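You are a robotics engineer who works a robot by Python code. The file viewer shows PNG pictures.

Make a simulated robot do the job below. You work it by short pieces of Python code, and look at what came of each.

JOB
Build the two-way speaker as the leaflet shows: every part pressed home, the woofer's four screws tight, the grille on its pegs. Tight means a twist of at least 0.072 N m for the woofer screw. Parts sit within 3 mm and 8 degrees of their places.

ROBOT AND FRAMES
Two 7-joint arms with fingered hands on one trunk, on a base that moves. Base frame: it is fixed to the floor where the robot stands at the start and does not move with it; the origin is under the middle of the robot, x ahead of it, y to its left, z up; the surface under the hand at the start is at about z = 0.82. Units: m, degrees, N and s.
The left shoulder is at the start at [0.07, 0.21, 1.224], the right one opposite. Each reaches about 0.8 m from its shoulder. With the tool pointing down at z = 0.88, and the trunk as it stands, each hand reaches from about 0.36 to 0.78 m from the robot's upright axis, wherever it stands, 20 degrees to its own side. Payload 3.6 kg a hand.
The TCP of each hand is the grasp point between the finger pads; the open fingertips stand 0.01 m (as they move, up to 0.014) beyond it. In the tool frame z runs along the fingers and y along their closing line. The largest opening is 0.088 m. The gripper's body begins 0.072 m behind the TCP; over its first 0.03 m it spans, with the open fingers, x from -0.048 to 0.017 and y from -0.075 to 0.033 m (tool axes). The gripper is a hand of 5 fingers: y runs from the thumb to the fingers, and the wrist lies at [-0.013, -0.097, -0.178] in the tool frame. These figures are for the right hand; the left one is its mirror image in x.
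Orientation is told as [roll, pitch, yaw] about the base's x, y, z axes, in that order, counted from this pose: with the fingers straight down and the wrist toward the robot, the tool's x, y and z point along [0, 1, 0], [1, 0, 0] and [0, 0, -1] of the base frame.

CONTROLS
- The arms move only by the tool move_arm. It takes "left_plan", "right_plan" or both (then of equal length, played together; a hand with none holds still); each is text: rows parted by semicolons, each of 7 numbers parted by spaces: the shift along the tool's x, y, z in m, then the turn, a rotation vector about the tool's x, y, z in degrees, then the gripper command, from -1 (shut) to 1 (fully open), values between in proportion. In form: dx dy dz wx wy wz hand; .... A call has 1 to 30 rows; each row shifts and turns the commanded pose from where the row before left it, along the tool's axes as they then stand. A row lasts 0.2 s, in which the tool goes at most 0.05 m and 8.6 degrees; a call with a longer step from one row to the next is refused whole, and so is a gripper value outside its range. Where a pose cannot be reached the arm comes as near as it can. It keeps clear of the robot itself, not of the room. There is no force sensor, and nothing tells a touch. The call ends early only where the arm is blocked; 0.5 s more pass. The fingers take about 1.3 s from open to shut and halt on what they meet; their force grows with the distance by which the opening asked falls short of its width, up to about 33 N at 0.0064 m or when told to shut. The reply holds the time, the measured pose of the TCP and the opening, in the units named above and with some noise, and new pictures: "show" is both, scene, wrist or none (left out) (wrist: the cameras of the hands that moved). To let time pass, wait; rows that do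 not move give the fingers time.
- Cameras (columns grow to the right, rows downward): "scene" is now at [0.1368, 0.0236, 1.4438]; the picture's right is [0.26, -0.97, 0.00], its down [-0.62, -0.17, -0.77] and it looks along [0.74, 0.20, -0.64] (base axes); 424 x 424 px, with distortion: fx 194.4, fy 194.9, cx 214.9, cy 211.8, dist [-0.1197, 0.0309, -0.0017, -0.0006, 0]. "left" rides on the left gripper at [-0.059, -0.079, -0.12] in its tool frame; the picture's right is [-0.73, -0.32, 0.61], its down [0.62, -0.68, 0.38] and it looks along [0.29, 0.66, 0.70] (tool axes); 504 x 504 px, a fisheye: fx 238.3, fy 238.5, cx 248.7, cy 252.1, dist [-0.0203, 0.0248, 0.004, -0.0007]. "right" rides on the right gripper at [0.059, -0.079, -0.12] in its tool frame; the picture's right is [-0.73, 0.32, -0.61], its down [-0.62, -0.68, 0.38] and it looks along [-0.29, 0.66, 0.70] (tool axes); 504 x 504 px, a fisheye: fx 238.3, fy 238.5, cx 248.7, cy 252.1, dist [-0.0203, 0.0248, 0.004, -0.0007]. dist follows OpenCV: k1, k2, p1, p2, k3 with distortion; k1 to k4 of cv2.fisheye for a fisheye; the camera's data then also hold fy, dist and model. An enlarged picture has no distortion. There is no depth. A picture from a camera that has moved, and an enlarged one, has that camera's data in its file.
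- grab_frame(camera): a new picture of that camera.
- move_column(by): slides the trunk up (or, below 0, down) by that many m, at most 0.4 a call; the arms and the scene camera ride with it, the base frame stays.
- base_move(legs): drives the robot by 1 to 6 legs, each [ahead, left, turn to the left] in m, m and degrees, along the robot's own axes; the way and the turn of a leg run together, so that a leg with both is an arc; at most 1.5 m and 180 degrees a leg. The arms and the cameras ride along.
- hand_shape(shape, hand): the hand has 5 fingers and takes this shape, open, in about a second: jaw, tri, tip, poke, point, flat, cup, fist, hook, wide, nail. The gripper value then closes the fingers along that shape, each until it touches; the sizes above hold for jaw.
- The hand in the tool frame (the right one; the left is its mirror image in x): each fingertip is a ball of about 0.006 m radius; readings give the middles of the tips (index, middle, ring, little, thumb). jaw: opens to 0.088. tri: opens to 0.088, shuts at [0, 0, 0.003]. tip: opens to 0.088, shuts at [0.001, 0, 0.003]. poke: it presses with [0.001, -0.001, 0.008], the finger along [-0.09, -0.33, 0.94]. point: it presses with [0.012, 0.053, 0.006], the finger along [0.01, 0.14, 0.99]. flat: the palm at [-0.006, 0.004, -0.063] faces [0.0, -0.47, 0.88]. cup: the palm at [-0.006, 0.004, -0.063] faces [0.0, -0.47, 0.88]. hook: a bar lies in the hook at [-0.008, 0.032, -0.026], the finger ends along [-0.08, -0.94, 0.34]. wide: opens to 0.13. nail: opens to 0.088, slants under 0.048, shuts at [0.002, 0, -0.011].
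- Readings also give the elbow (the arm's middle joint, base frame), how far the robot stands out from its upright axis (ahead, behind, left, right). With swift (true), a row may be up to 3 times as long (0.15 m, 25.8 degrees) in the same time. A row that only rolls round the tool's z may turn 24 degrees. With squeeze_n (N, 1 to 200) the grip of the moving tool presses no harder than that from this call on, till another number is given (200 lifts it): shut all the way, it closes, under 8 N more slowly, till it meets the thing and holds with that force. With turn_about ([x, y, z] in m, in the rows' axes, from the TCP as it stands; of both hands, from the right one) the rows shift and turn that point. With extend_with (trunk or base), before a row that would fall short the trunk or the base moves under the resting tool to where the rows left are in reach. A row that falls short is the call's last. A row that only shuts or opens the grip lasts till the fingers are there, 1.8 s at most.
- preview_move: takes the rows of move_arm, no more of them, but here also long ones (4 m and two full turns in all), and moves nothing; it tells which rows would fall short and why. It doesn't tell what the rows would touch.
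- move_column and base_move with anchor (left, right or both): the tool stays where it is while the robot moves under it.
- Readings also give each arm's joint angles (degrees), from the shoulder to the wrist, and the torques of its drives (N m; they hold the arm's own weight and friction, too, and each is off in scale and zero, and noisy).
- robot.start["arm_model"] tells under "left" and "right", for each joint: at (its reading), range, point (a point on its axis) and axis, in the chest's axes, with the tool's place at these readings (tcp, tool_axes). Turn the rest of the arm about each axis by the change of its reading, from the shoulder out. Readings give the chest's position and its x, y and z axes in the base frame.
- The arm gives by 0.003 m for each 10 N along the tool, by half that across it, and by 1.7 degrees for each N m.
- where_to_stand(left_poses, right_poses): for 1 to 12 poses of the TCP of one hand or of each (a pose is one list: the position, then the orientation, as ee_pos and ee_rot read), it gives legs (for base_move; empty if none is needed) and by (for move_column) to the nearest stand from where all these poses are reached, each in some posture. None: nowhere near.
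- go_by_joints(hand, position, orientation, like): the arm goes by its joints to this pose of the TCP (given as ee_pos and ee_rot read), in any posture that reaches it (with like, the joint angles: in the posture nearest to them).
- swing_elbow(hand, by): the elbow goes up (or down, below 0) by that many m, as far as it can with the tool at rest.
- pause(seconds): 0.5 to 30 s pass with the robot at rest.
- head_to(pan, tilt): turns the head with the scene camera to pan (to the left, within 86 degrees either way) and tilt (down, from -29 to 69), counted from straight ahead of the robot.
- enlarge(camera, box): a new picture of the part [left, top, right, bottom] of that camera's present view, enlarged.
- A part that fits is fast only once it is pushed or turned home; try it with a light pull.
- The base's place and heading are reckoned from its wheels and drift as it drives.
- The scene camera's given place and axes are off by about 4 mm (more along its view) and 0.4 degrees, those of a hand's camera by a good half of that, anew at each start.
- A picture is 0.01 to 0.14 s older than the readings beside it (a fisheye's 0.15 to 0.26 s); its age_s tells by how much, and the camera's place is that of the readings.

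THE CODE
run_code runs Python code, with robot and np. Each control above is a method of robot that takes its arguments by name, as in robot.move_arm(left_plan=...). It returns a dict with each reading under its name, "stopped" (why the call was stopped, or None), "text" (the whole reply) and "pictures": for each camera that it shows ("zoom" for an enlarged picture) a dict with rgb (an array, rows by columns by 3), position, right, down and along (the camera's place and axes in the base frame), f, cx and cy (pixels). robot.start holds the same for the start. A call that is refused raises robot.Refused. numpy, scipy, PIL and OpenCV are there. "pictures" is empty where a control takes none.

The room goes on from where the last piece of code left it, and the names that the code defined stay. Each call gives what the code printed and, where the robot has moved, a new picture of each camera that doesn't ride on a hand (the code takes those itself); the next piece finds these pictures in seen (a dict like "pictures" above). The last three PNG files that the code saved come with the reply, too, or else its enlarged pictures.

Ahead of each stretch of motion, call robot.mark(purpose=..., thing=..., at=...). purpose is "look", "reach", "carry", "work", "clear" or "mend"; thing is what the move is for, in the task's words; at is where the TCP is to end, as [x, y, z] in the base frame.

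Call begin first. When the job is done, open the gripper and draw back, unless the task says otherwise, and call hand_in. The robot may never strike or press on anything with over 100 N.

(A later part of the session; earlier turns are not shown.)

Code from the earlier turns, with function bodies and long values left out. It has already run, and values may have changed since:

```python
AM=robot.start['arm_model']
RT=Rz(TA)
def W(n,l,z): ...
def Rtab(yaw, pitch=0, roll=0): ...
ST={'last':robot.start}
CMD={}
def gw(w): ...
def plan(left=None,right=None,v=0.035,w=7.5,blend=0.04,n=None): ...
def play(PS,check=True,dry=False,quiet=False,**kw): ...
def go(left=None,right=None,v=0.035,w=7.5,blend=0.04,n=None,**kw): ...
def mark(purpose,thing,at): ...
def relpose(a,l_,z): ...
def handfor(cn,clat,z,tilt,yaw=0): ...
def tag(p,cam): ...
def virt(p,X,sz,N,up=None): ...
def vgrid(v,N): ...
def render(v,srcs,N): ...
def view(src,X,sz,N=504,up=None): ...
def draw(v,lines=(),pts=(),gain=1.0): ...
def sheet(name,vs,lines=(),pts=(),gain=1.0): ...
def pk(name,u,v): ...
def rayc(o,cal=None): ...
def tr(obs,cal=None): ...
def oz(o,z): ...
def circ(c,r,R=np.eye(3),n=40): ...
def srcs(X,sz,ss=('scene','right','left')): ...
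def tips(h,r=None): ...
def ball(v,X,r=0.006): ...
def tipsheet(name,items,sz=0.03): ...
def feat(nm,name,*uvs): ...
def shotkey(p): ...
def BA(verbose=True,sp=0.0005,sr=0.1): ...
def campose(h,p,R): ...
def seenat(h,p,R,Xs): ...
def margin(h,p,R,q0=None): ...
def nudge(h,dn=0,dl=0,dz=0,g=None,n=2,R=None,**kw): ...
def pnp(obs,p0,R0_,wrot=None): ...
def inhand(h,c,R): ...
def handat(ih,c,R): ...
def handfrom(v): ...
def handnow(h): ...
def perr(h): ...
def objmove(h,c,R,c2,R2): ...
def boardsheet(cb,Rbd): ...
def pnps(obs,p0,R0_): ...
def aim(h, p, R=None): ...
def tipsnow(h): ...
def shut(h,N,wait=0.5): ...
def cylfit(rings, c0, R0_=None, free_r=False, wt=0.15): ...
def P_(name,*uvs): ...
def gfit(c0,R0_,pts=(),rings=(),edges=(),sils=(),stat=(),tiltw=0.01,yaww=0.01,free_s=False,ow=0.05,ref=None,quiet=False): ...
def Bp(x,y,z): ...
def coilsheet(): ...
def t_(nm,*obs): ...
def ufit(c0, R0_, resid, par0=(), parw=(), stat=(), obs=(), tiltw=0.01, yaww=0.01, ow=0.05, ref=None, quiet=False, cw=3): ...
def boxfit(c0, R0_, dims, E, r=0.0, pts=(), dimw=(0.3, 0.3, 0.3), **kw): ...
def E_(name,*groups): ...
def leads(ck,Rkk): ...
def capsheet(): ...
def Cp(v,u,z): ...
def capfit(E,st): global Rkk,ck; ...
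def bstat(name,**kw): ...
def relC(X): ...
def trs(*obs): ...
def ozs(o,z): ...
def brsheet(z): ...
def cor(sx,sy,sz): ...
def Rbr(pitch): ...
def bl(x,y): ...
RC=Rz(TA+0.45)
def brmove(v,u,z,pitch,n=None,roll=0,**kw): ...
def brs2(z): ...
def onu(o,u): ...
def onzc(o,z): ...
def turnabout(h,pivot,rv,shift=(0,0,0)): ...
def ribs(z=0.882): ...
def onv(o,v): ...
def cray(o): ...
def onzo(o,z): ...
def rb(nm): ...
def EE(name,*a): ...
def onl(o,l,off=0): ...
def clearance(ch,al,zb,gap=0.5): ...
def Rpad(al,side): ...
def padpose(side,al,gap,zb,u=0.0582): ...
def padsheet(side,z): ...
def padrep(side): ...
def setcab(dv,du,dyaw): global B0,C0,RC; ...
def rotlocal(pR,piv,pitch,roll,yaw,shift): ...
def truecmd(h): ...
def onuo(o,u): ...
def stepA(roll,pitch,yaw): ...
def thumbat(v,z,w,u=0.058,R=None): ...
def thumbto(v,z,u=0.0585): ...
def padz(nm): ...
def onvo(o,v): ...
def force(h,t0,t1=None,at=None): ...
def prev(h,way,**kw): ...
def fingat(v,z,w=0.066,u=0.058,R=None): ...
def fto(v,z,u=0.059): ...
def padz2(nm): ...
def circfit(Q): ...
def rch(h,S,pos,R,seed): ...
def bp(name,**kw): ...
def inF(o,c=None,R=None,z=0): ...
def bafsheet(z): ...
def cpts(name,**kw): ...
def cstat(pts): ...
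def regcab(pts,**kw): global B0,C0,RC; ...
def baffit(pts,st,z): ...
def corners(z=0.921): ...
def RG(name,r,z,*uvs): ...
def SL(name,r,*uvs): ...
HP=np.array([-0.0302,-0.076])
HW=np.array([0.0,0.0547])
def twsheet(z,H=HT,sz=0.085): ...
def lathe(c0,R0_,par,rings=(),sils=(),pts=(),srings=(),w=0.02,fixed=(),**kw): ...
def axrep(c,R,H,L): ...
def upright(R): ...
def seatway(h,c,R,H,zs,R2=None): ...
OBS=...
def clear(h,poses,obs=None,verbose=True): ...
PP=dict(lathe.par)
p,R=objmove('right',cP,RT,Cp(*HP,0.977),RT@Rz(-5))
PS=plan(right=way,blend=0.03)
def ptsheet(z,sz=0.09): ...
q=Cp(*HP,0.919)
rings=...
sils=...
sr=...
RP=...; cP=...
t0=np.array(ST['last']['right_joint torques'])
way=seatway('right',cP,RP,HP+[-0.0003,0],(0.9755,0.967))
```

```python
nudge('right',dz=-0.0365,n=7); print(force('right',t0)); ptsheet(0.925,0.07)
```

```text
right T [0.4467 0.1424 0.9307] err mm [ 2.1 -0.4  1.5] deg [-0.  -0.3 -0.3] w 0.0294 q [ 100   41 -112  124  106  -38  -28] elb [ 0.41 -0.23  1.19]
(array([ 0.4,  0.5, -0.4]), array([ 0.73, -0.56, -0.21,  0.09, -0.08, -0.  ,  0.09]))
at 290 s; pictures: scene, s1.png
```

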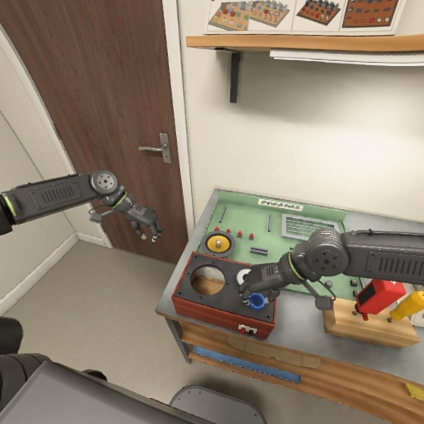

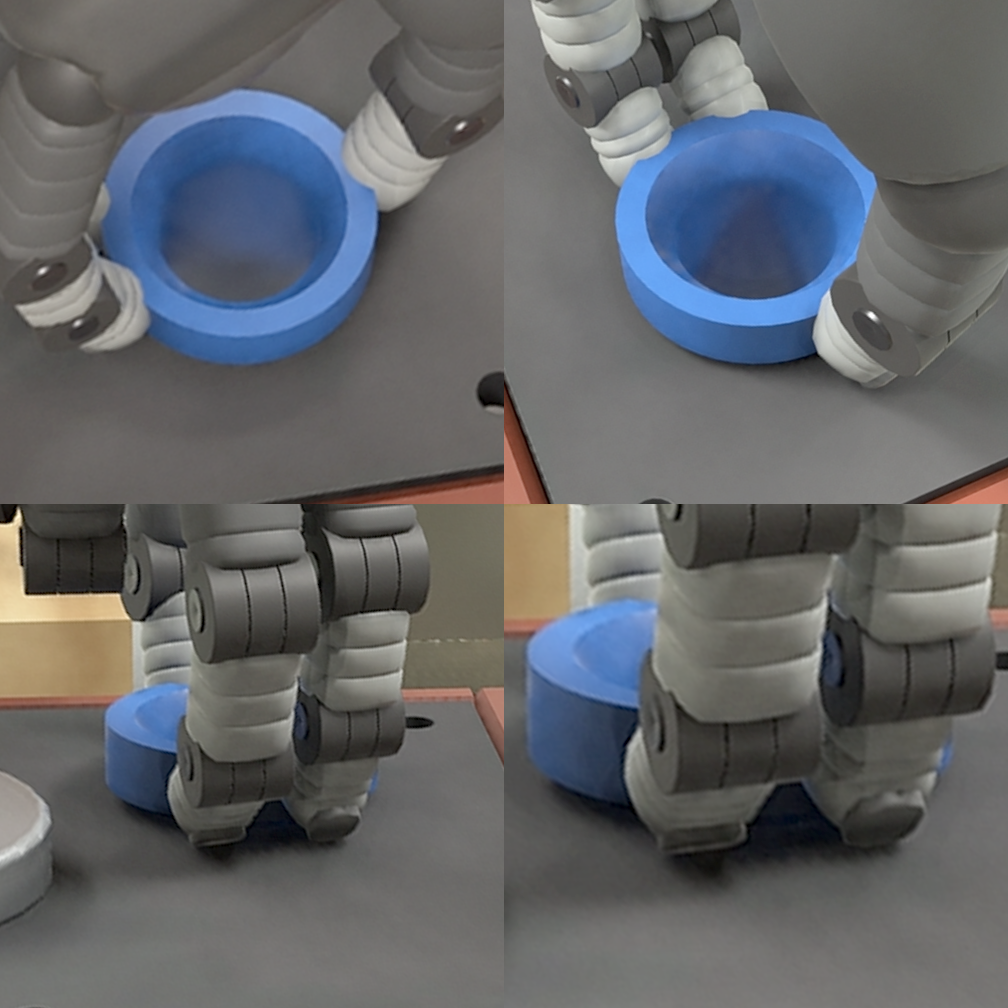

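```python
nudge('right',dz=-0.0025,n=1); print(force('right',t0))
p1,Rc_=CMD['right']; p1=p1+[0,0,0.001]; o=ufit.off['right']
play({'right':[(p1,Rc_,gw(0.043)),(p1,Rc_,gw(0.043))]},squeeze_n=200,quiet=True)
pc=p1+Rc_@np.array([0,-0.0012,0])
go(right=[(p1+[0,0,0.012],Rc_,gw(0.042)),(pc+[0,0,0.014],Rc_,gw(0.018))],n=5,blend=0.002)
t0=np.array(ST['last']['right_joint torques'])
tp=tipsnow('right'); print([(relC(x+o)-np.r_[HP*1000,928]).round(1) for x in tp])
ptsheet(0.925,0.07)
```

```text
right T [0.4463 0.1422 0.9305] err mm [ 1.7 -0.6  3.8] deg [-0.1 -0.4 -0.3] w 0.0294 q [ 100   41 -112  124  106  -38  -28] elb [ 0.41 -0.23  1.19]
(array([-0.4,  0.5, -6.8]), array([ 0.6 , -0.53, -0.12,  0.16, -0.03, -0.01, -0.03]))
right T [0.4467 0.1408 0.9405] err mm [ 1.9 -0.8 -1.2] deg [-0.  -0.3 -0.4] w 0.0149 q [ 101   41 -110  124  107  -40  -28] elb [ 0.41 -0.23  1.2 ]
[array([-8.5, 10.9,  9.2]), array([ 5.6, 13.8,  8.8]), array([22.5, -4.2, 58.1]), array([32.5, -2.7, 64.2]), array([ 1.5, -9.7, 11.3])]
at 295 s; pictures: scene, s1.png
```

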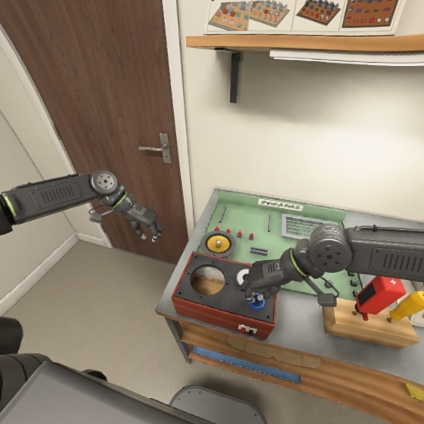

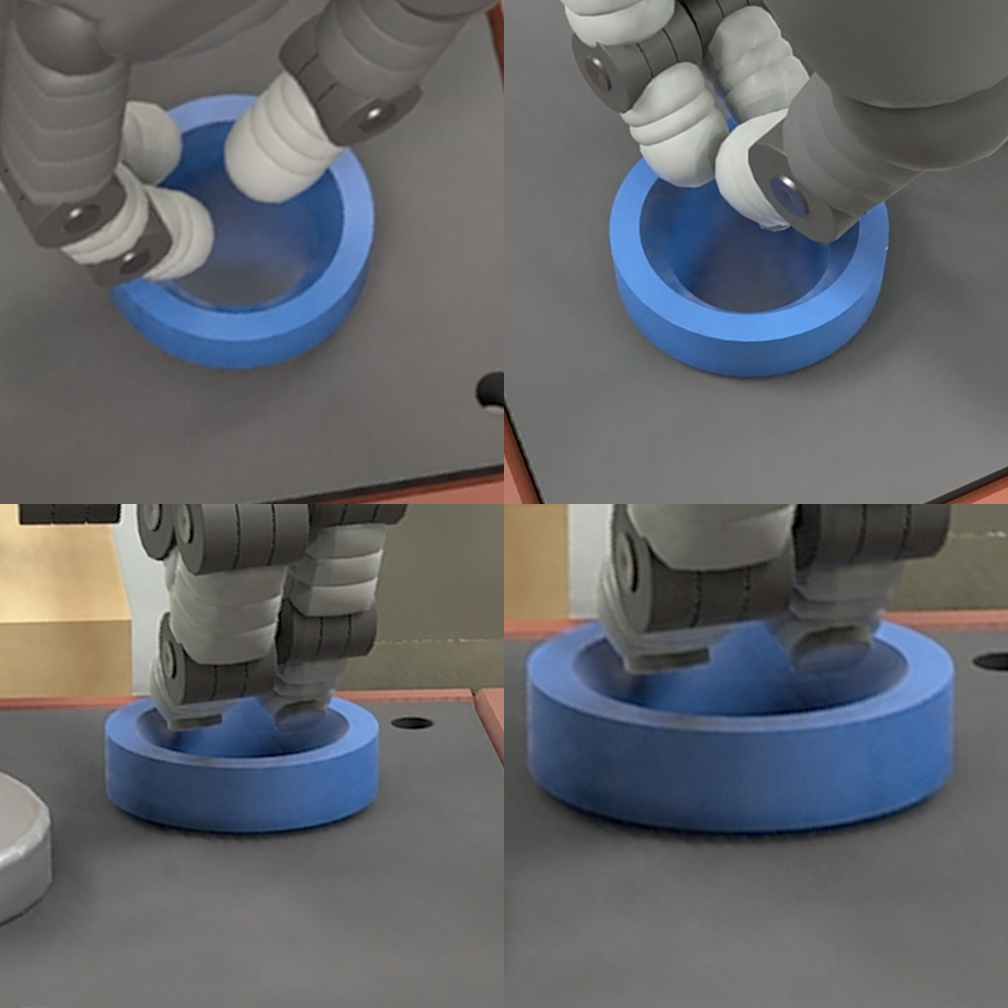

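```python
import inspect
tp=tipsnow('right'); c=Cp(*HP,0.919)
print(((tp-c)*1000).round(1)); print(handnow('right')[0], c)
```

```text
[[-10.8   9.2  19.8]
 [  2.2  15.5  19.3]
 [ 23.1   2.4  68.7]
 [ 32.3   6.5  74.7]
 [  4.2  -8.3  21.8]]
[0.3917 0.2547 0.9414] [0.3907 0.2544 0.919 ]
at 295 s; pictures: none, as the robot has not moved
```

```python
p,R=CMD['right']
sh=-R[:,1]*0.0015; sh[2]=0
mark('work','blue port tube',p+sh+[0,0,-0.012])
t0=np.array(ST['last']['right_joint torques'])
r=go(right=[(p+sh+[0,0,-0.001],None,gw(0.025))],n=2,squeeze_n=200)
print(((tipsnow('right')-Cp(*HP,0.9295))*1000).round(1), force('right',t0))
t0=np.array(ST['last']['right_joint torques'])
r=nudge('right',dz=-0.006,n=3)
print(((tipsnow('right')-Cp(*HP,0.9295))*1000).round(1), force('right',t0))
ptsheet(0.925,0.07)
```

```text
right T [0.446  0.14   0.9421] err mm [ 0.9 -0.1  1.4] deg [-0.  -0.3 -0.4] w 0.0235 q [ 101   42 -110  124  107  -40  -28] elb [ 0.4  -0.23  1.2 ]
[[-12.2  13.6   8.7]
 [  0.5  18.2   8.8]
 [ 24.9   1.2  57.2]
 [ 33.9   5.5  64.5]
 [ 10.7 -17.4   8.4]] (array([-0.1, -0.9,  0.9]), array([-0.38,  0.44,  0.06, -0.02,  0.03,  0.02, -0.02]))
right T [0.4467 0.1413 0.9382] err mm [1.6 1.2 3.5] deg [ 0.2 -0.4 -0.2] w 0.0246 q [ 101   41 -112  124  108  -38  -29] elb [ 0.4  -0.23  1.19]
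[[-13.   13.3   4.1]
 [ -0.3  17.9   4.3]
 [ 24.1   0.8  52.6]
 [ 33.1   5.1  59.9]
 [ 10.  -17.7   3.8]] (array([ 0.9, -1.2, -5.3]), array([ 0.17, -0.3 , -0.1 , -0.27,  0.03, -0.01,  0.05]))
at 296 s; pictures: scene, s1.png
```

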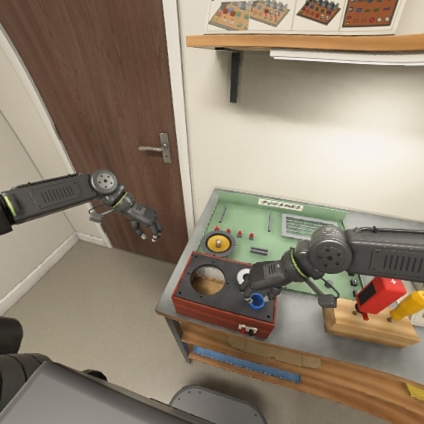

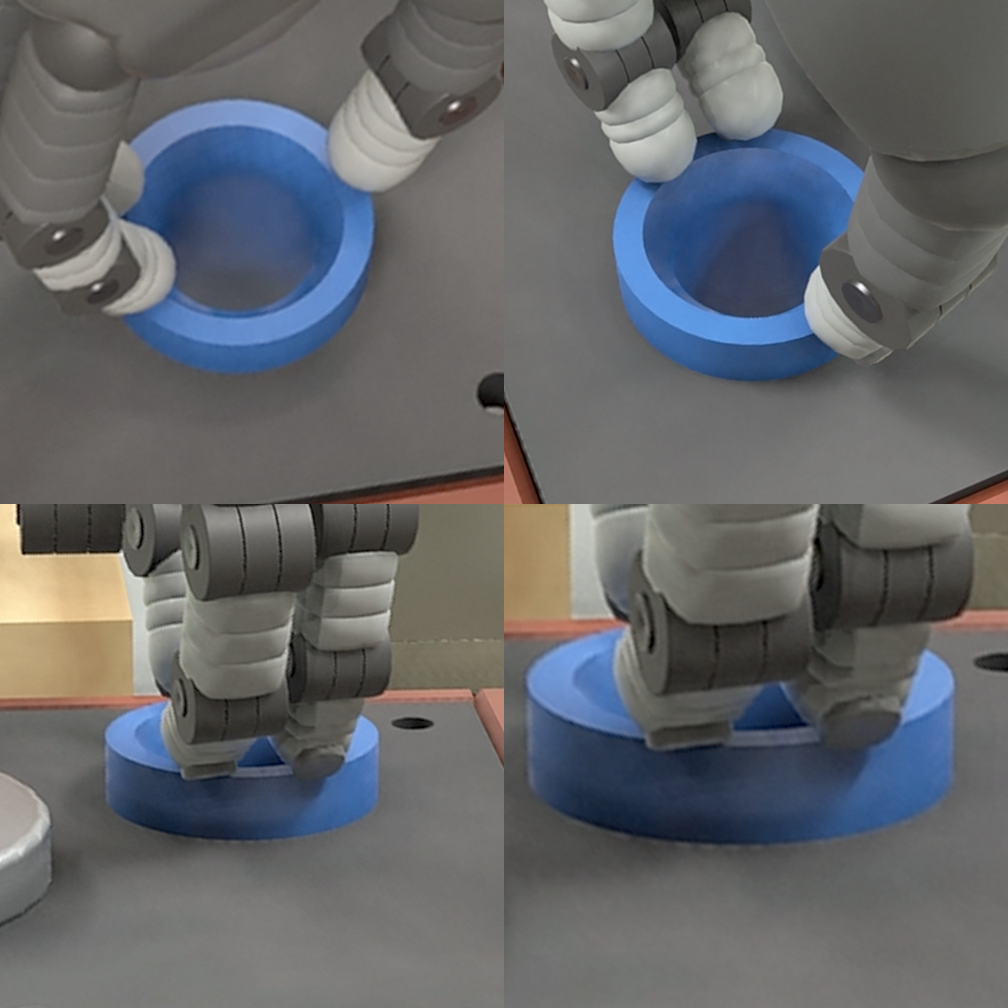

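```python
r=nudge('right',dz=-0.005,n=3)
print(((tipsnow('right')-Cp(*HP,0.9295))*1000).round(1), force('right',t0))
r=nudge('right',dz=-0.003,n=2)
print(((tipsnow('right')-Cp(*HP,0.9295))*1000).round(1), force('right',t0))
ptsheet(0.925,0.07)
```

```text
right T [0.4461 0.1424 0.937 ] err mm [1.1 2.3 7.3] deg [ 0.5 -0.2 -0.2] w 0.0253 q [ 101   41 -111  124  108  -38  -30] elb [ 0.4  -0.23  1.2 ]
[[-12.7  14.1   5.1]
 [  0.5  19.4   6.3]
 [ 24.7   2.2  52.8]
 [ 33.7   6.4  60.1]
 [ 10.3 -16.    3.9]] (array([ -1. ,  -2.7, -17.5]), array([ 0.62, -0.25, -0.26,  0.07, -0.1 ,  0.02,  0.16]))
right T [0.446  0.1429 0.9372] err mm [ 0.9  2.8 10.5] deg [ 1.  -0.4 -0.2] w 0.0237 q [ 100   42 -111  123  108  -38  -30] elb [ 0.41 -0.23  1.2 ]
[[-14.9  13.1   4. ]
 [  0.1  19.5   5.4]
 [ 22.8   1.7  53.2]
 [ 31.8   5.9  60.5]
 [  8.9 -18.4   3.5]] (array([ -0.1,  -3.2, -26.7]), array([ 0.13, -0.17, -0.09, -0.19, -0.02,  0.  ,  0.11]))
at 299 s; pictures: scene, s1.png
```

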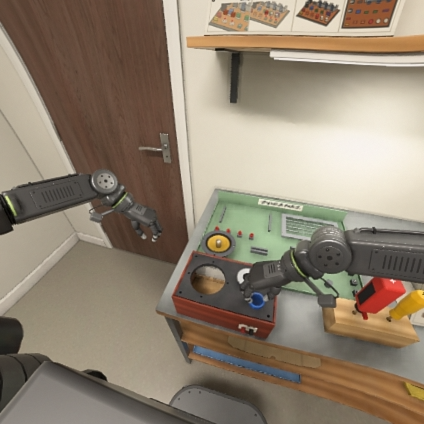

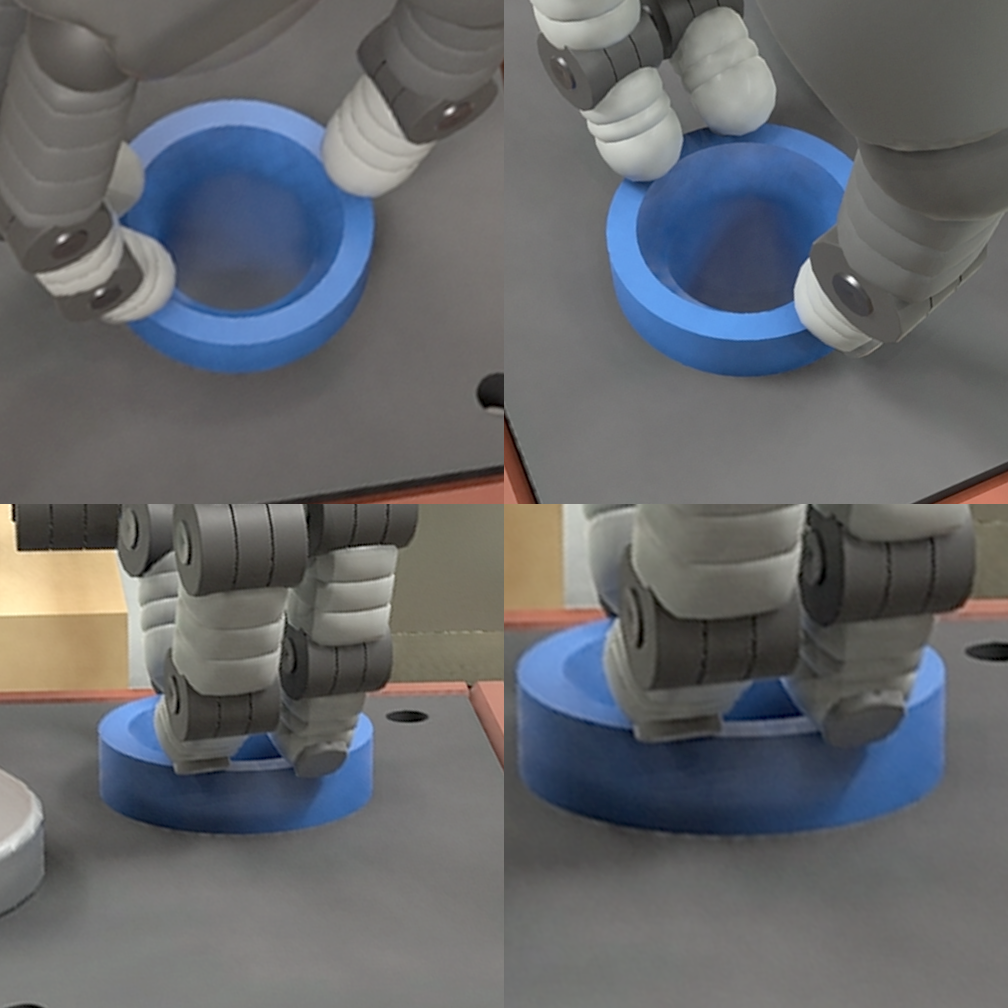

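```python
X=W(0.641,0.286,0.875)
sheet('s1',[view('scene',X,0.16),view('left',X,0.16),view('right',X,0.16),view('scene',W(0.735,0.255,0.84),0.22)],gain=1.3)
```

```text
at 299 s; pictures: s1.png
```

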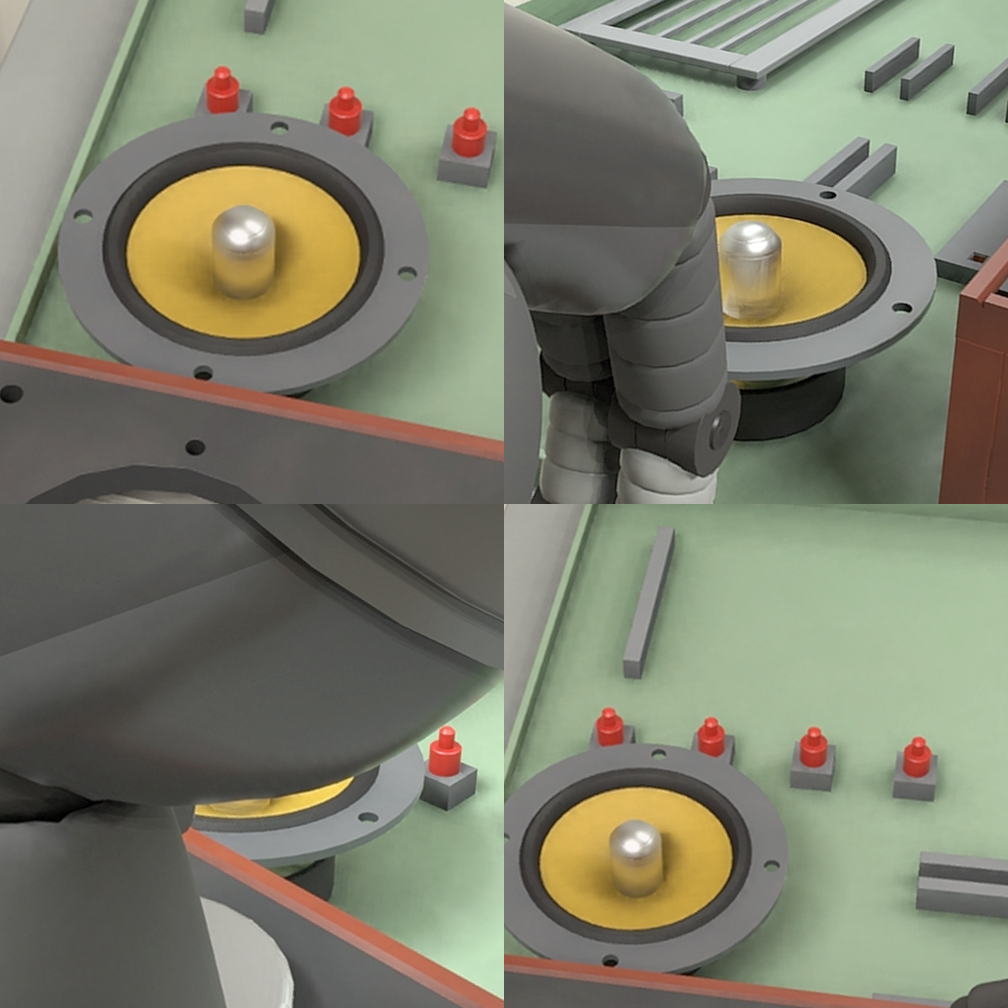

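```python
n='s1'
pts_=[(pk(n,82,216),(0,'rh',0)),(pk(n,279,127),('rh',0,0)),(pk(n,407,273),(0,'-rh',0)),(pk(n,202,373),('-rh',0,0)),
      (pk(n,827,194),(0,'-rh',0)),(pk(n,901,307),('-rh',0,0)),(pk(n,368,817),(0,'-rh',0))]
rings=RG(n,'rf',0,(59,243),(429,250),(245,113),(935,255),(420,775))+RG(n,'ry','zy',(128,245),(358,250),(240,166),(243,337),(866,268),(780,325),(780,216))+RG(n,'rp','zb',(243,297),(752,320))+RG(n,'rm','zm',(770,440),(843,403))
sils=SL(n,'rp',(212,250),(275,250),(723,265),(781,265))
stat=[(pk(n,195,447),Cp(0.053,0.055,0.919)),(pk(n,11,393),Cp(0.058,0.108,0.919))]
cW,RW=lathe(W(0.641,0.286,0.872),RT,dict(rh=0.053,rf=0.06,ry=0.037,zy=0.0,rp=0.01,zb=-0.005,rm=0.03,zm=-0.048),rings,sils,pts_,stat=stat,tiltw=3)
print(lathe.par); print(ufit.res.round(1))
# top of plug
for uv in ((243,205),(751,221)):
    c_,d_=rayc(pk(n,*uv)); 
    A=np.c_[d_,-np.array([0,0,1.])]; t=np.linalg.lstsq(A,cW-c_,rcond=None)[0]; print(t, np.degrees(np.arcsin(-d_[2])))
```

```text
centre [0.6386 0.2873 0.8731] rpy [0.01 0.09 0.65] par [ 52.65  58.38  36.08  -2.04   9.57 -15.8   32.94 -46.54] rms 0.32 max 0.76 {'scene': [1.0, 1.2, -3.2], 'left': [-3.3, 0.7, 1.8], 'right': [-3.1, -4.3, 2.4]}
{'rh': np.float64(0.052649615188189045), 'rf': np.float64(0.058379128043912806), 'ry': np.float64(0.036077122581500774), 'zy': np.float64(-0.00203873077482428), 'rp': np.float64(0.00957047464323142), 'zb': np.float64(-0.015797719833072692), 'rm': np.float64(0.03294181263052684), 'zm': np.float64(-0.04653940170899465)}
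[-0.2  0.3 -0.3  0.6 -0.4  0.4  0.3 -0.4 -0.1  0.4 -0.8 -0.7 -0.7  0.5 -0.   0.   0.3  0.5 -0.4 -0.2  0.2 -0.1  0.1 -0.1  0.  -0.1  0.1 -0.1  0.1  0.2 -0.4
 -0.  -0.5 -0.3 -0.2 -0.3 -0.4  0.1 -0.3  0.2  0.   0.1 -0.1  0.  -0.1  0.1 -0. ]
[0.6479 0.0202] 48.03606140831058
[0.3558 0.0139] 28.89368077150229
at 299 s; pictures: none, as the robot has not moved
```

```python
Rg=Rtab(60); p,R=CMD['right']
pg=cW+Rg[:,1]*0.0017; pg[2]=0.875
way=[(p+[0,0,0.045],None,None),(W(0.58,0.245,0.985),Rg,gw(0.036)),(pg+[0,0,0.045],Rg,gw(0.036))]
print(prev('right',way+[(pg,Rg,None)]))
print(clear('right',[(w_[0],w_[1] if w_[1] is not None else R) for w_ in way]))
mark('clear','blue port tube',p+[0,0,0.045]); 
PS=plan(right=way); print(len(PS['right']))
```

```text
every row is in reach
({'red': (np.float64(0.025), 'fore'), 'yellow': (np.float64(0.104), 'fore'), 'leaflet': (np.float64(0.117), 'fore'), 'block': (np.float64(0.178), 'fore')}, array([ 82.,   7., -90.,  73.,  78., -50.,   8.]), array([ 0.46, -0.05,  1.12]))
11
at 299 s; pictures: scene
```

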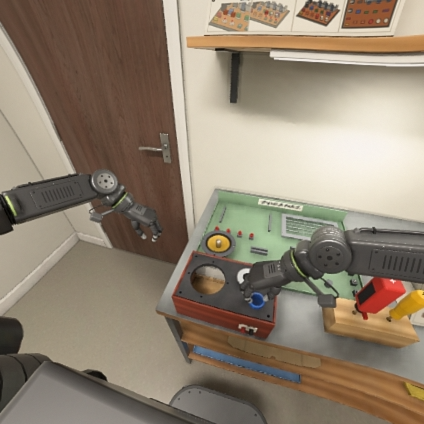

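```python
print(OBS)
for yw in (40,50,60,70,80,90):
    Rg_=Rtab(yw); ps=[(cW+[0,0,dz],Rg_) for dz in (0.11,0.045,0.002)]
    print(yw,clear('right',ps), clear('right',[(Cp(*HW,z),Rg_) for z in (0.99,0.925)]))
print(ST['last']['right_elbow'] if 'right_elbow' in ST['last'] else [k for k in ST['last']])
```

```text
{'red': ((0.461, -0.137, 0.88), (0.509, -0.089, 1.047)), 'yellow': ((0.47, -0.21, 0.88), (0.51, -0.17, 1.012)), 'leaflet': ((0.54, -0.6, 0.82), (0.73, -0.285, 1.09)), 'block': ((0.445, -0.25, 0.82), (0.525, -0.058, 0.886))}
40 ({'red': (np.float64(0.01), 'fore'), 'yellow': (np.float64(0.095), 'fore'), 'leaflet': (np.float64(0.199), 'fore'), 'block': (np.float64(0.154), 'fore')}, array([ 78.,   6., -93.,  76.,  56., -53.,  40.]), array([ 0.45, -0.05,  1.09])) ({'red': (np.float64(0.093), 'fore'), 'yellow': (np.float64(0.154), 'fore'), 'leaflet': (np.float64(0.198), 'fore'), 'block': (np.float64(0.235), 'fore')}, array([  98.,   10., -108.,  117.,   51.,  -61.,   82.]), array([ 0.46, -0.07,  1.19]))
50 ({'red': (np.float64(0.003), 'fore'), 'yellow': (np.float64(0.088), 'fore'), 'leaflet': (np.float64(0.194), 'fore'), 'block': (np.float64(0.148), 'fore')}, array([ 76.,   7., -90.,  74.,  64., -50.,  24.]), array([ 0.45, -0.05,  1.09])) ({'red': (np.float64(0.069), 'fore'), 'yellow': (np.float64(0.126), 'fore'), 'leaflet': (np.float64(0.174), 'fore'), 'block': (np.float64(0.218), 'fore')}, array([  94.,   14., -104.,  116.,   53.,  -57.,   67.]), array([ 0.46, -0.09,  1.17]))
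60 ({'red': (np.float64(-0.0), 'fore'), 'yellow': (np.float64(0.087), 'fore'), 'leaflet': (np.float64(0.193), 'fore'), 'block': (np.float64(0.144), 'fore')}, array([ 75.,   7., -88.,  70.,  73., -49.,   6.]), array([ 0.45, -0.05,  1.08])) ({'red': (np.float64(0.052), 'fore'), 'yellow': (np.float64(0.107), 'fore'), 'leaflet': (np.float64(0.159), 'fore'), 'block': (np.float64(0.205), 'fore')}, array([  90.,   16., -101.,  115.,   58.,  -53.,   51.]), array([ 0.45, -0.1 ,  1.16]))
70 ({'red': (np.float64(0.002), 'fore'), 'yellow': (np.float64(0.09), 'fore'), 'leaflet': (np.float64(0.197), 'fore'), 'block': (np.float64(0.14), 'fore')}, array([ 74.,   6., -85.,  66.,  82., -50., -13.]), array([ 0.45, -0.05,  1.08])) ({'red': (np.float64(0.042), 'fore'), 'yellow': (np.float64(0.094), 'fore'), 'leaflet': (np.float64(0.15), 'fore'), 'block': (np.float64(0.197), 'fore')}, array([ 88.,  18., -99., 113.,  65., -50.,  34.]), array([ 0.45, -0.11,  1.14]))
80 ({'red': (np.float64(0.011), 'fore'), 'yellow': (np.float64(0.099), 'fore'), 'leaflet': (np.float64(0.206), 'fore'), 'block': (np.float64(0.14), 'fore')}, array([ 74.,   4., -83.,  60.,  91., -54., -30.]), array([ 0.45, -0.04,  1.08])) ({'red': (np.float64(0.033), 'fore'), 'yellow': (np.float64(0.084), 'fore'), 'leaflet': (np.float64(0.146), 'fore'), 'block': (np.float64(0.19), 'fore')}, array([ 86.,  18., -96., 109.,  75., -48.,  16.]), array([ 0.45, -0.11,  1.14]))
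90 ({'red': (np.float64(0.026), 'fore'), 'yellow': (np.float64(0.115), 'fore'), 'leaflet': (np.float64(0.221), 'fore'), 'block': (np.float64(0.145), 'fore')}, array([ 74.,   0., -82.,  52.,  99., -59., -47.]), array([ 0.45, -0.02,  1.08])) ({'red': (np.float64(0.025), 'fore'), 'yellow': (np.float64(0.077), 'fore'), 'leaflet': (np.float64(0.145), 'fore'), 'block': (np.float64(0.183), 'fore')}, array([ 84.,  18., -94., 106.,  84., -49.,  -2.]), array([ 0.45, -0.11,  1.13]))
[0.4521, -0.1163, 1.195]
at 299 s; pictures: none, as the robot has not moved
```

```python
import os,glob
print(sorted((os.path.basename(f_),int(os.path.getmtime(f_))%100000) for f_ in glob.glob('*.png')))
```

```text
[('a.png', 30346), ('a1.png', 30814), ('a2.png', 30815), ('a3.png', 30817), ('a4.png', 30828), ('a5.png', 30830), ('a6.png', 30833), ('b.png', 30347), ('b1.png', 33188), ('b2.png', 31471), ('b3.png', 31937), ('c.png', 30349), ('d1.png', 31057), ('d2.png', 31059), ('h1.png', 30623), ('h2.png', 30625), ('h3.png', 30626), ('left.png', 30361), ('o.png', 31107), ('o1.png', 30441), ('o2.png', 30442), ('o3.png', 30443), ('ov.png', 30902), ('ov2.png', 30902), ('right.png', 30363), ('s1.png', 37539), ('s2.png', 37307), ('s3.png', 37113), ('s4.png', 36319), ('s5.png', 36632), ('s6.png', 31550), ('s7.png', 31377), ('s8.png', 31387), ('t.png', 30741), ('y1.png', 30500), ('y2.png', 30677), ('y3.png', 30675), ('z.png', 30364), ('z1.png', 30379), ('z2.png', 30380), ('z3.png', 30381), ('z4.png', 30384), ('z5.png', 30386), ('z6.png', 30388)]
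at 299 s; pictures: none, as the robot has not moved
```

View /workdir/runs/start0/z1.png

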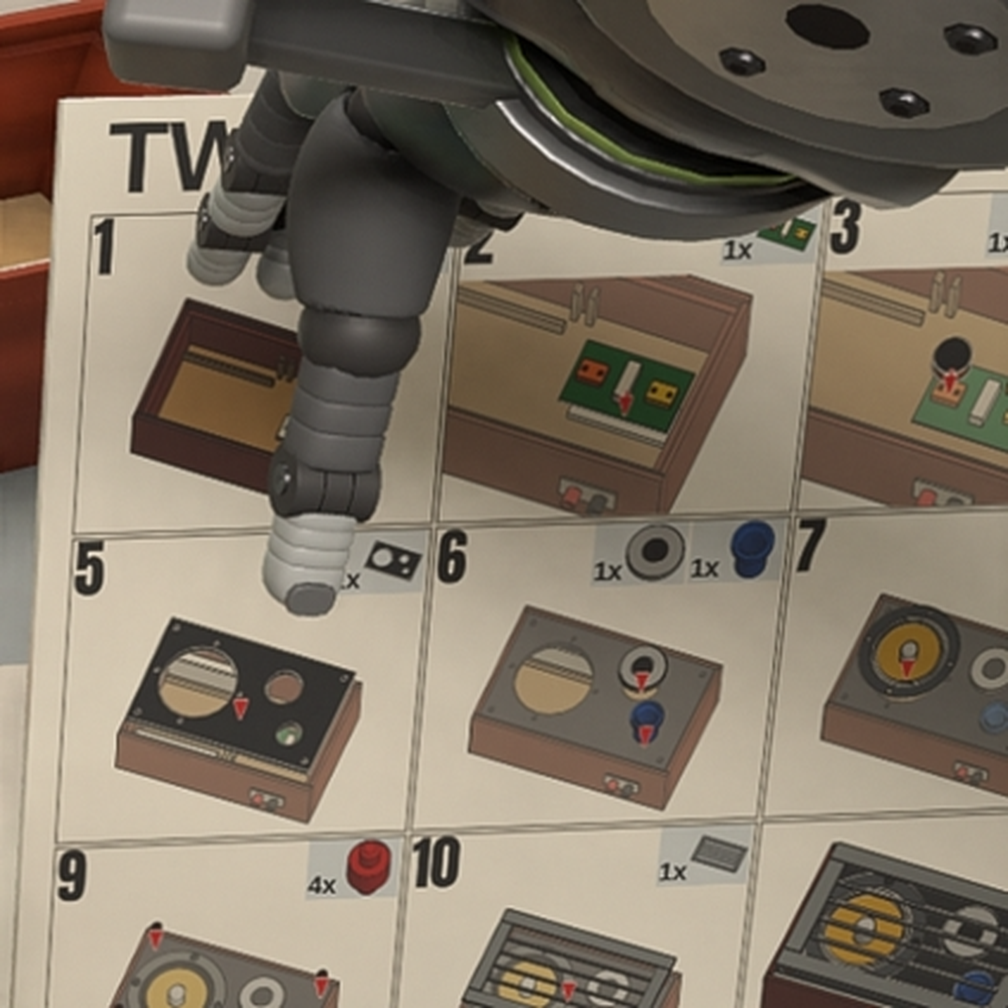

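View /workdir/runs/start0/d1.png

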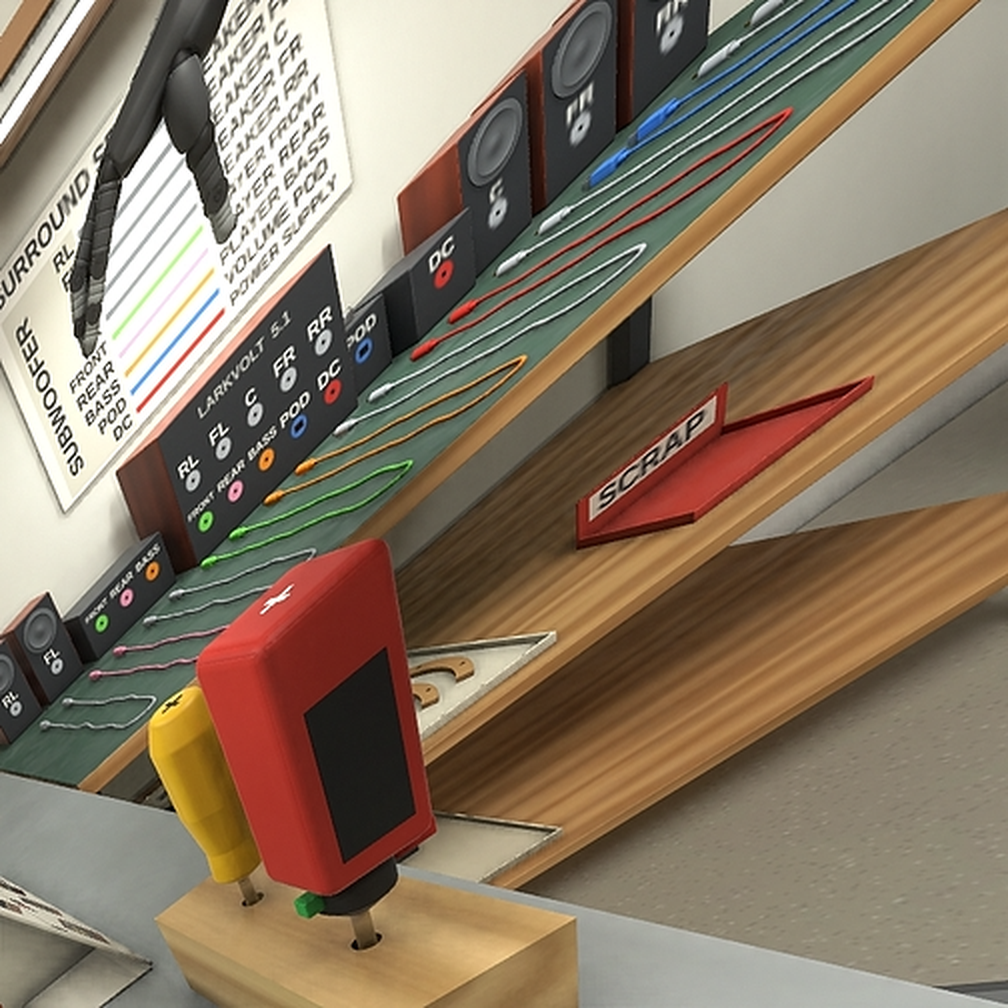

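View /workdir/runs/start0/y1.png

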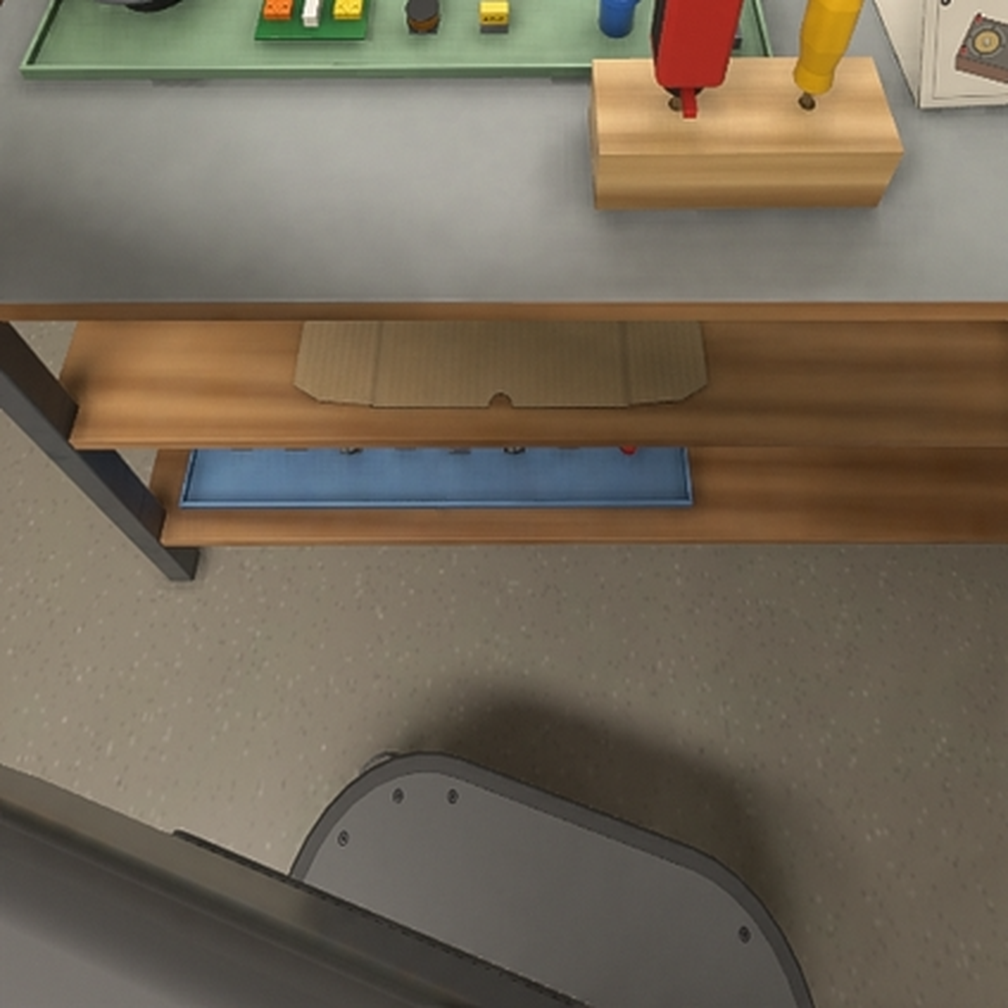

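View /workdir/runs/start0/z2.png

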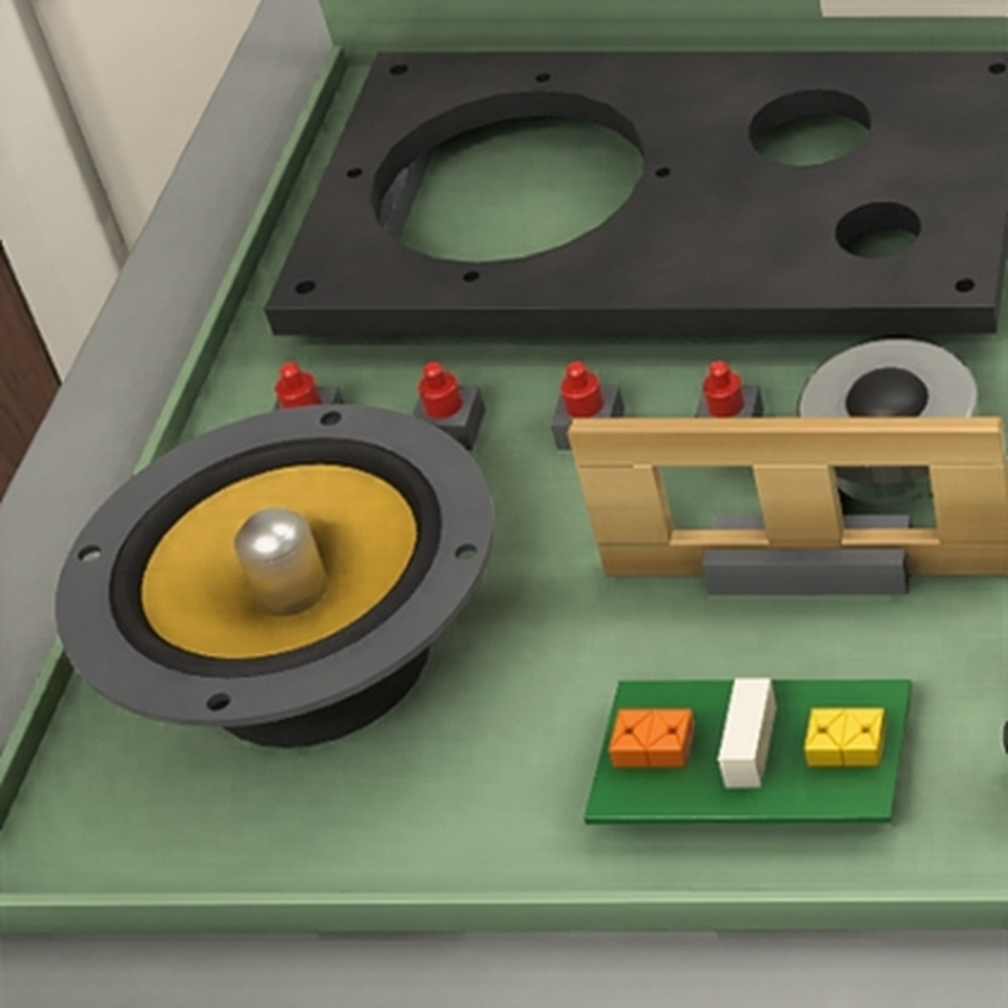

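View /workdir/runs/start0/d2.png

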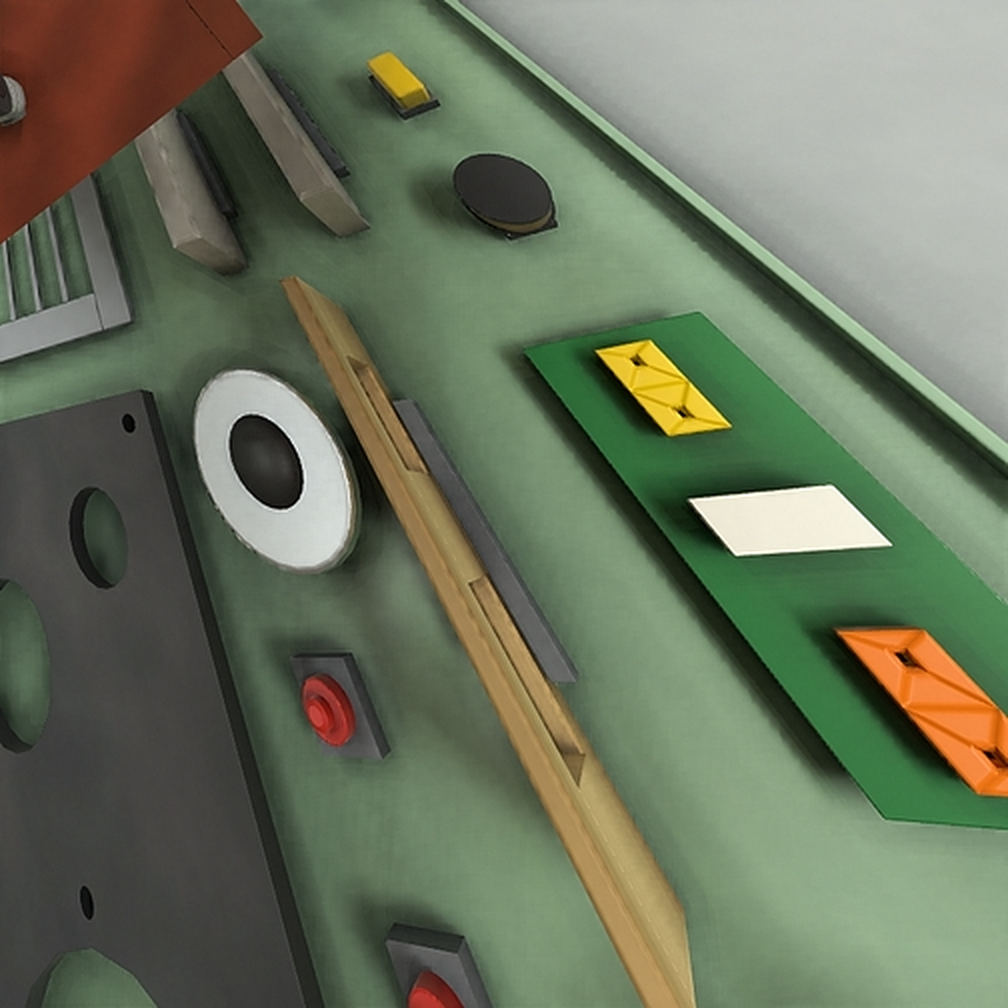

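```python
for yw in (-20,-35,-50,-65,-78):
    Rg_=Rtab(yw); print(yw,[margin('left',p_,Rg_) for p_ in (cW+[0,0,0.002],Cp(*HW,0.99),Cp(*HW,0.925))])
for pos,yw in (((0.42,0.04,0.98),65),((0.42,0.06,0.98),70),((0.40,0.03,1.0),60)):
    print(pos,yw,clear('right',[(W(*pos),Rtab(yw))]))
print(ST['last']['left_joint angles'],AM['left']['rg'].T)
```

```text
-20 [(array([ 77.,  44., -92., 103.,  50., -55.,  51.]), np.float64(0.0), array([0.38, 0.57, 1.1 ])), (array([ 109.,   53., -108.,  142.,   60.,  -68.,   77.]), np.float64(0.0049), array([0.35, 0.6 , 1.22])), (array([  92.,   53., -106.,  142.,   43.,  -70.,   79.]), np.float64(0.0), array([0.35, 0.6 , 1.16]))]
-35 [(array([ 75.,  45., -89., 100.,  62., -48.,  27.]), np.float64(0.0), array([0.38, 0.57, 1.1 ])), (array([ 99.,  59., -98., 141.,  64., -62.,  54.]), np.float64(0.0), array([0.33, 0.62, 1.18])), (array([ 83.,  59., -96., 140.,  49., -61.,  55.]), np.float64(0.0), array([0.33, 0.62, 1.13]))]
-50 [(array([ 74.,  45., -86.,  94.,  78., -46.,  -1.]), np.float64(0.0), array([0.38, 0.57, 1.09])), (array([ 93.,  61., -92., 137.,  74., -57.,  31.]), np.float64(0.0), array([0.32, 0.63, 1.17])), (array([ 79.,  61., -91., 136.,  61., -54.,  31.]), np.float64(0.0), array([0.32, 0.63, 1.12]))]
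-65 [(array([ 72.,  43., -83.,  88.,  93., -50., -27.]), np.float64(0.0), array([0.38, 0.56, 1.09])), (array([ 90.,  62., -89., 132.,  88., -54.,   6.]), np.float64(0.0), array([0.32, 0.63, 1.16])), (array([ 78.,  61., -88., 131.,  76., -50.,   6.]), np.float64(0.0), array([0.32, 0.63, 1.12]))]
-78 [(array([ 72.,  40., -81.,  81., 103., -57., -47.]), np.float64(0.0), array([0.39, 0.55, 1.08])), (array([ 89.,  60., -87., 127.,  99., -56., -14.]), np.float64(0.0), array([0.33, 0.63, 1.16])), (array([ 78.,  60., -87., 126.,  89., -51., -15.]), np.float64(0.0), array([0.32, 0.63, 1.12]))]
(0.42, 0.04, 0.98) 65 ({'red': (np.float64(0.065), 'flange'), 'yellow': (np.float64(0.133), 'fore'), 'leaflet': (np.float64(0.179), 'fore'), 'block': (np.float64(0.163), 'palm')}, array([ 98.,  69., -98., 142.,  87., -51.,   9.]), array([ 0.29, -0.32,  1.17]))
(0.42, 0.06, 0.98) 70 ({'red': (np.float64(0.078), 'flange'), 'yellow': (np.float64(0.135), 'fore'), 'leaflet': (np.float64(0.174), 'fore'), 'block': (np.float64(0.173), 'palm')}, array([ 98.,  65., -98., 142.,  86., -50.,   9.]), array([ 0.31, -0.31,  1.17]))
(0.4, 0.03, 1.0) 60 ({'red': (np.float64(0.083), 'flange'), 'yellow': (np.float64(0.15), 'fore'), 'leaflet': (np.float64(0.188), 'fore'), 'block': (np.float64(0.18), 'palm')}, array([103.,  71., -99., 142.,  94., -54.,  10.]), array([ 0.28, -0.33,  1.18]))
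[102.7, 73.0, -113.9, 95.7, 127.9, -60.4, -69.8] [[ -66.  -23. -147.    2. -164.  -81. -172.]
 [ 170.  147.  147.  144.  164.   81.  172.]]
at 299 s; pictures: none, as the robot has not moved
```

```python
Rg=Rtab(-60); p,R=CMD['right']
pg=cW+Rg[:,1]*0.0017; pg[2]=0.875
wr=[(p+[0,0,0.04],None,None),(W(0.44,0.06,0.98),Rtab(75),None)]
wl=[(W(0.605,0.37,0.955),Rtab(-66),gw(0.036)),(pg+[0,0,0.04],Rg,gw(0.036))]
mark('reach','woofer',pg)
r=go(left=wl,right=wr,squeeze_n=200)
X=cW
sheet('s1',[view('scene',X,0.15),view('left',X,0.14),view('right',X,0.15),view('right',Cp(*HW,0.919),0.16)],gain=1.3)
```

```text
left T [0.64   0.2846 0.915 ] err mm [ 0.6 -1.3  0. ] deg [ 0.   0.  -0.2] w 0.0327 q [ 102   42 -119   94  112  -33  -21] elb [0.4  0.56 1.2 ]
right T [0.4423 0.0606 0.9803] err mm [2.3 0.6 0.3] deg [-0.1 -0.2 -0.3] w 0.0244 q [ 115   61 -118  138   94  -40    0] elb [ 0.32 -0.3   1.22]
at 302 s; pictures: scene, s1.png
```

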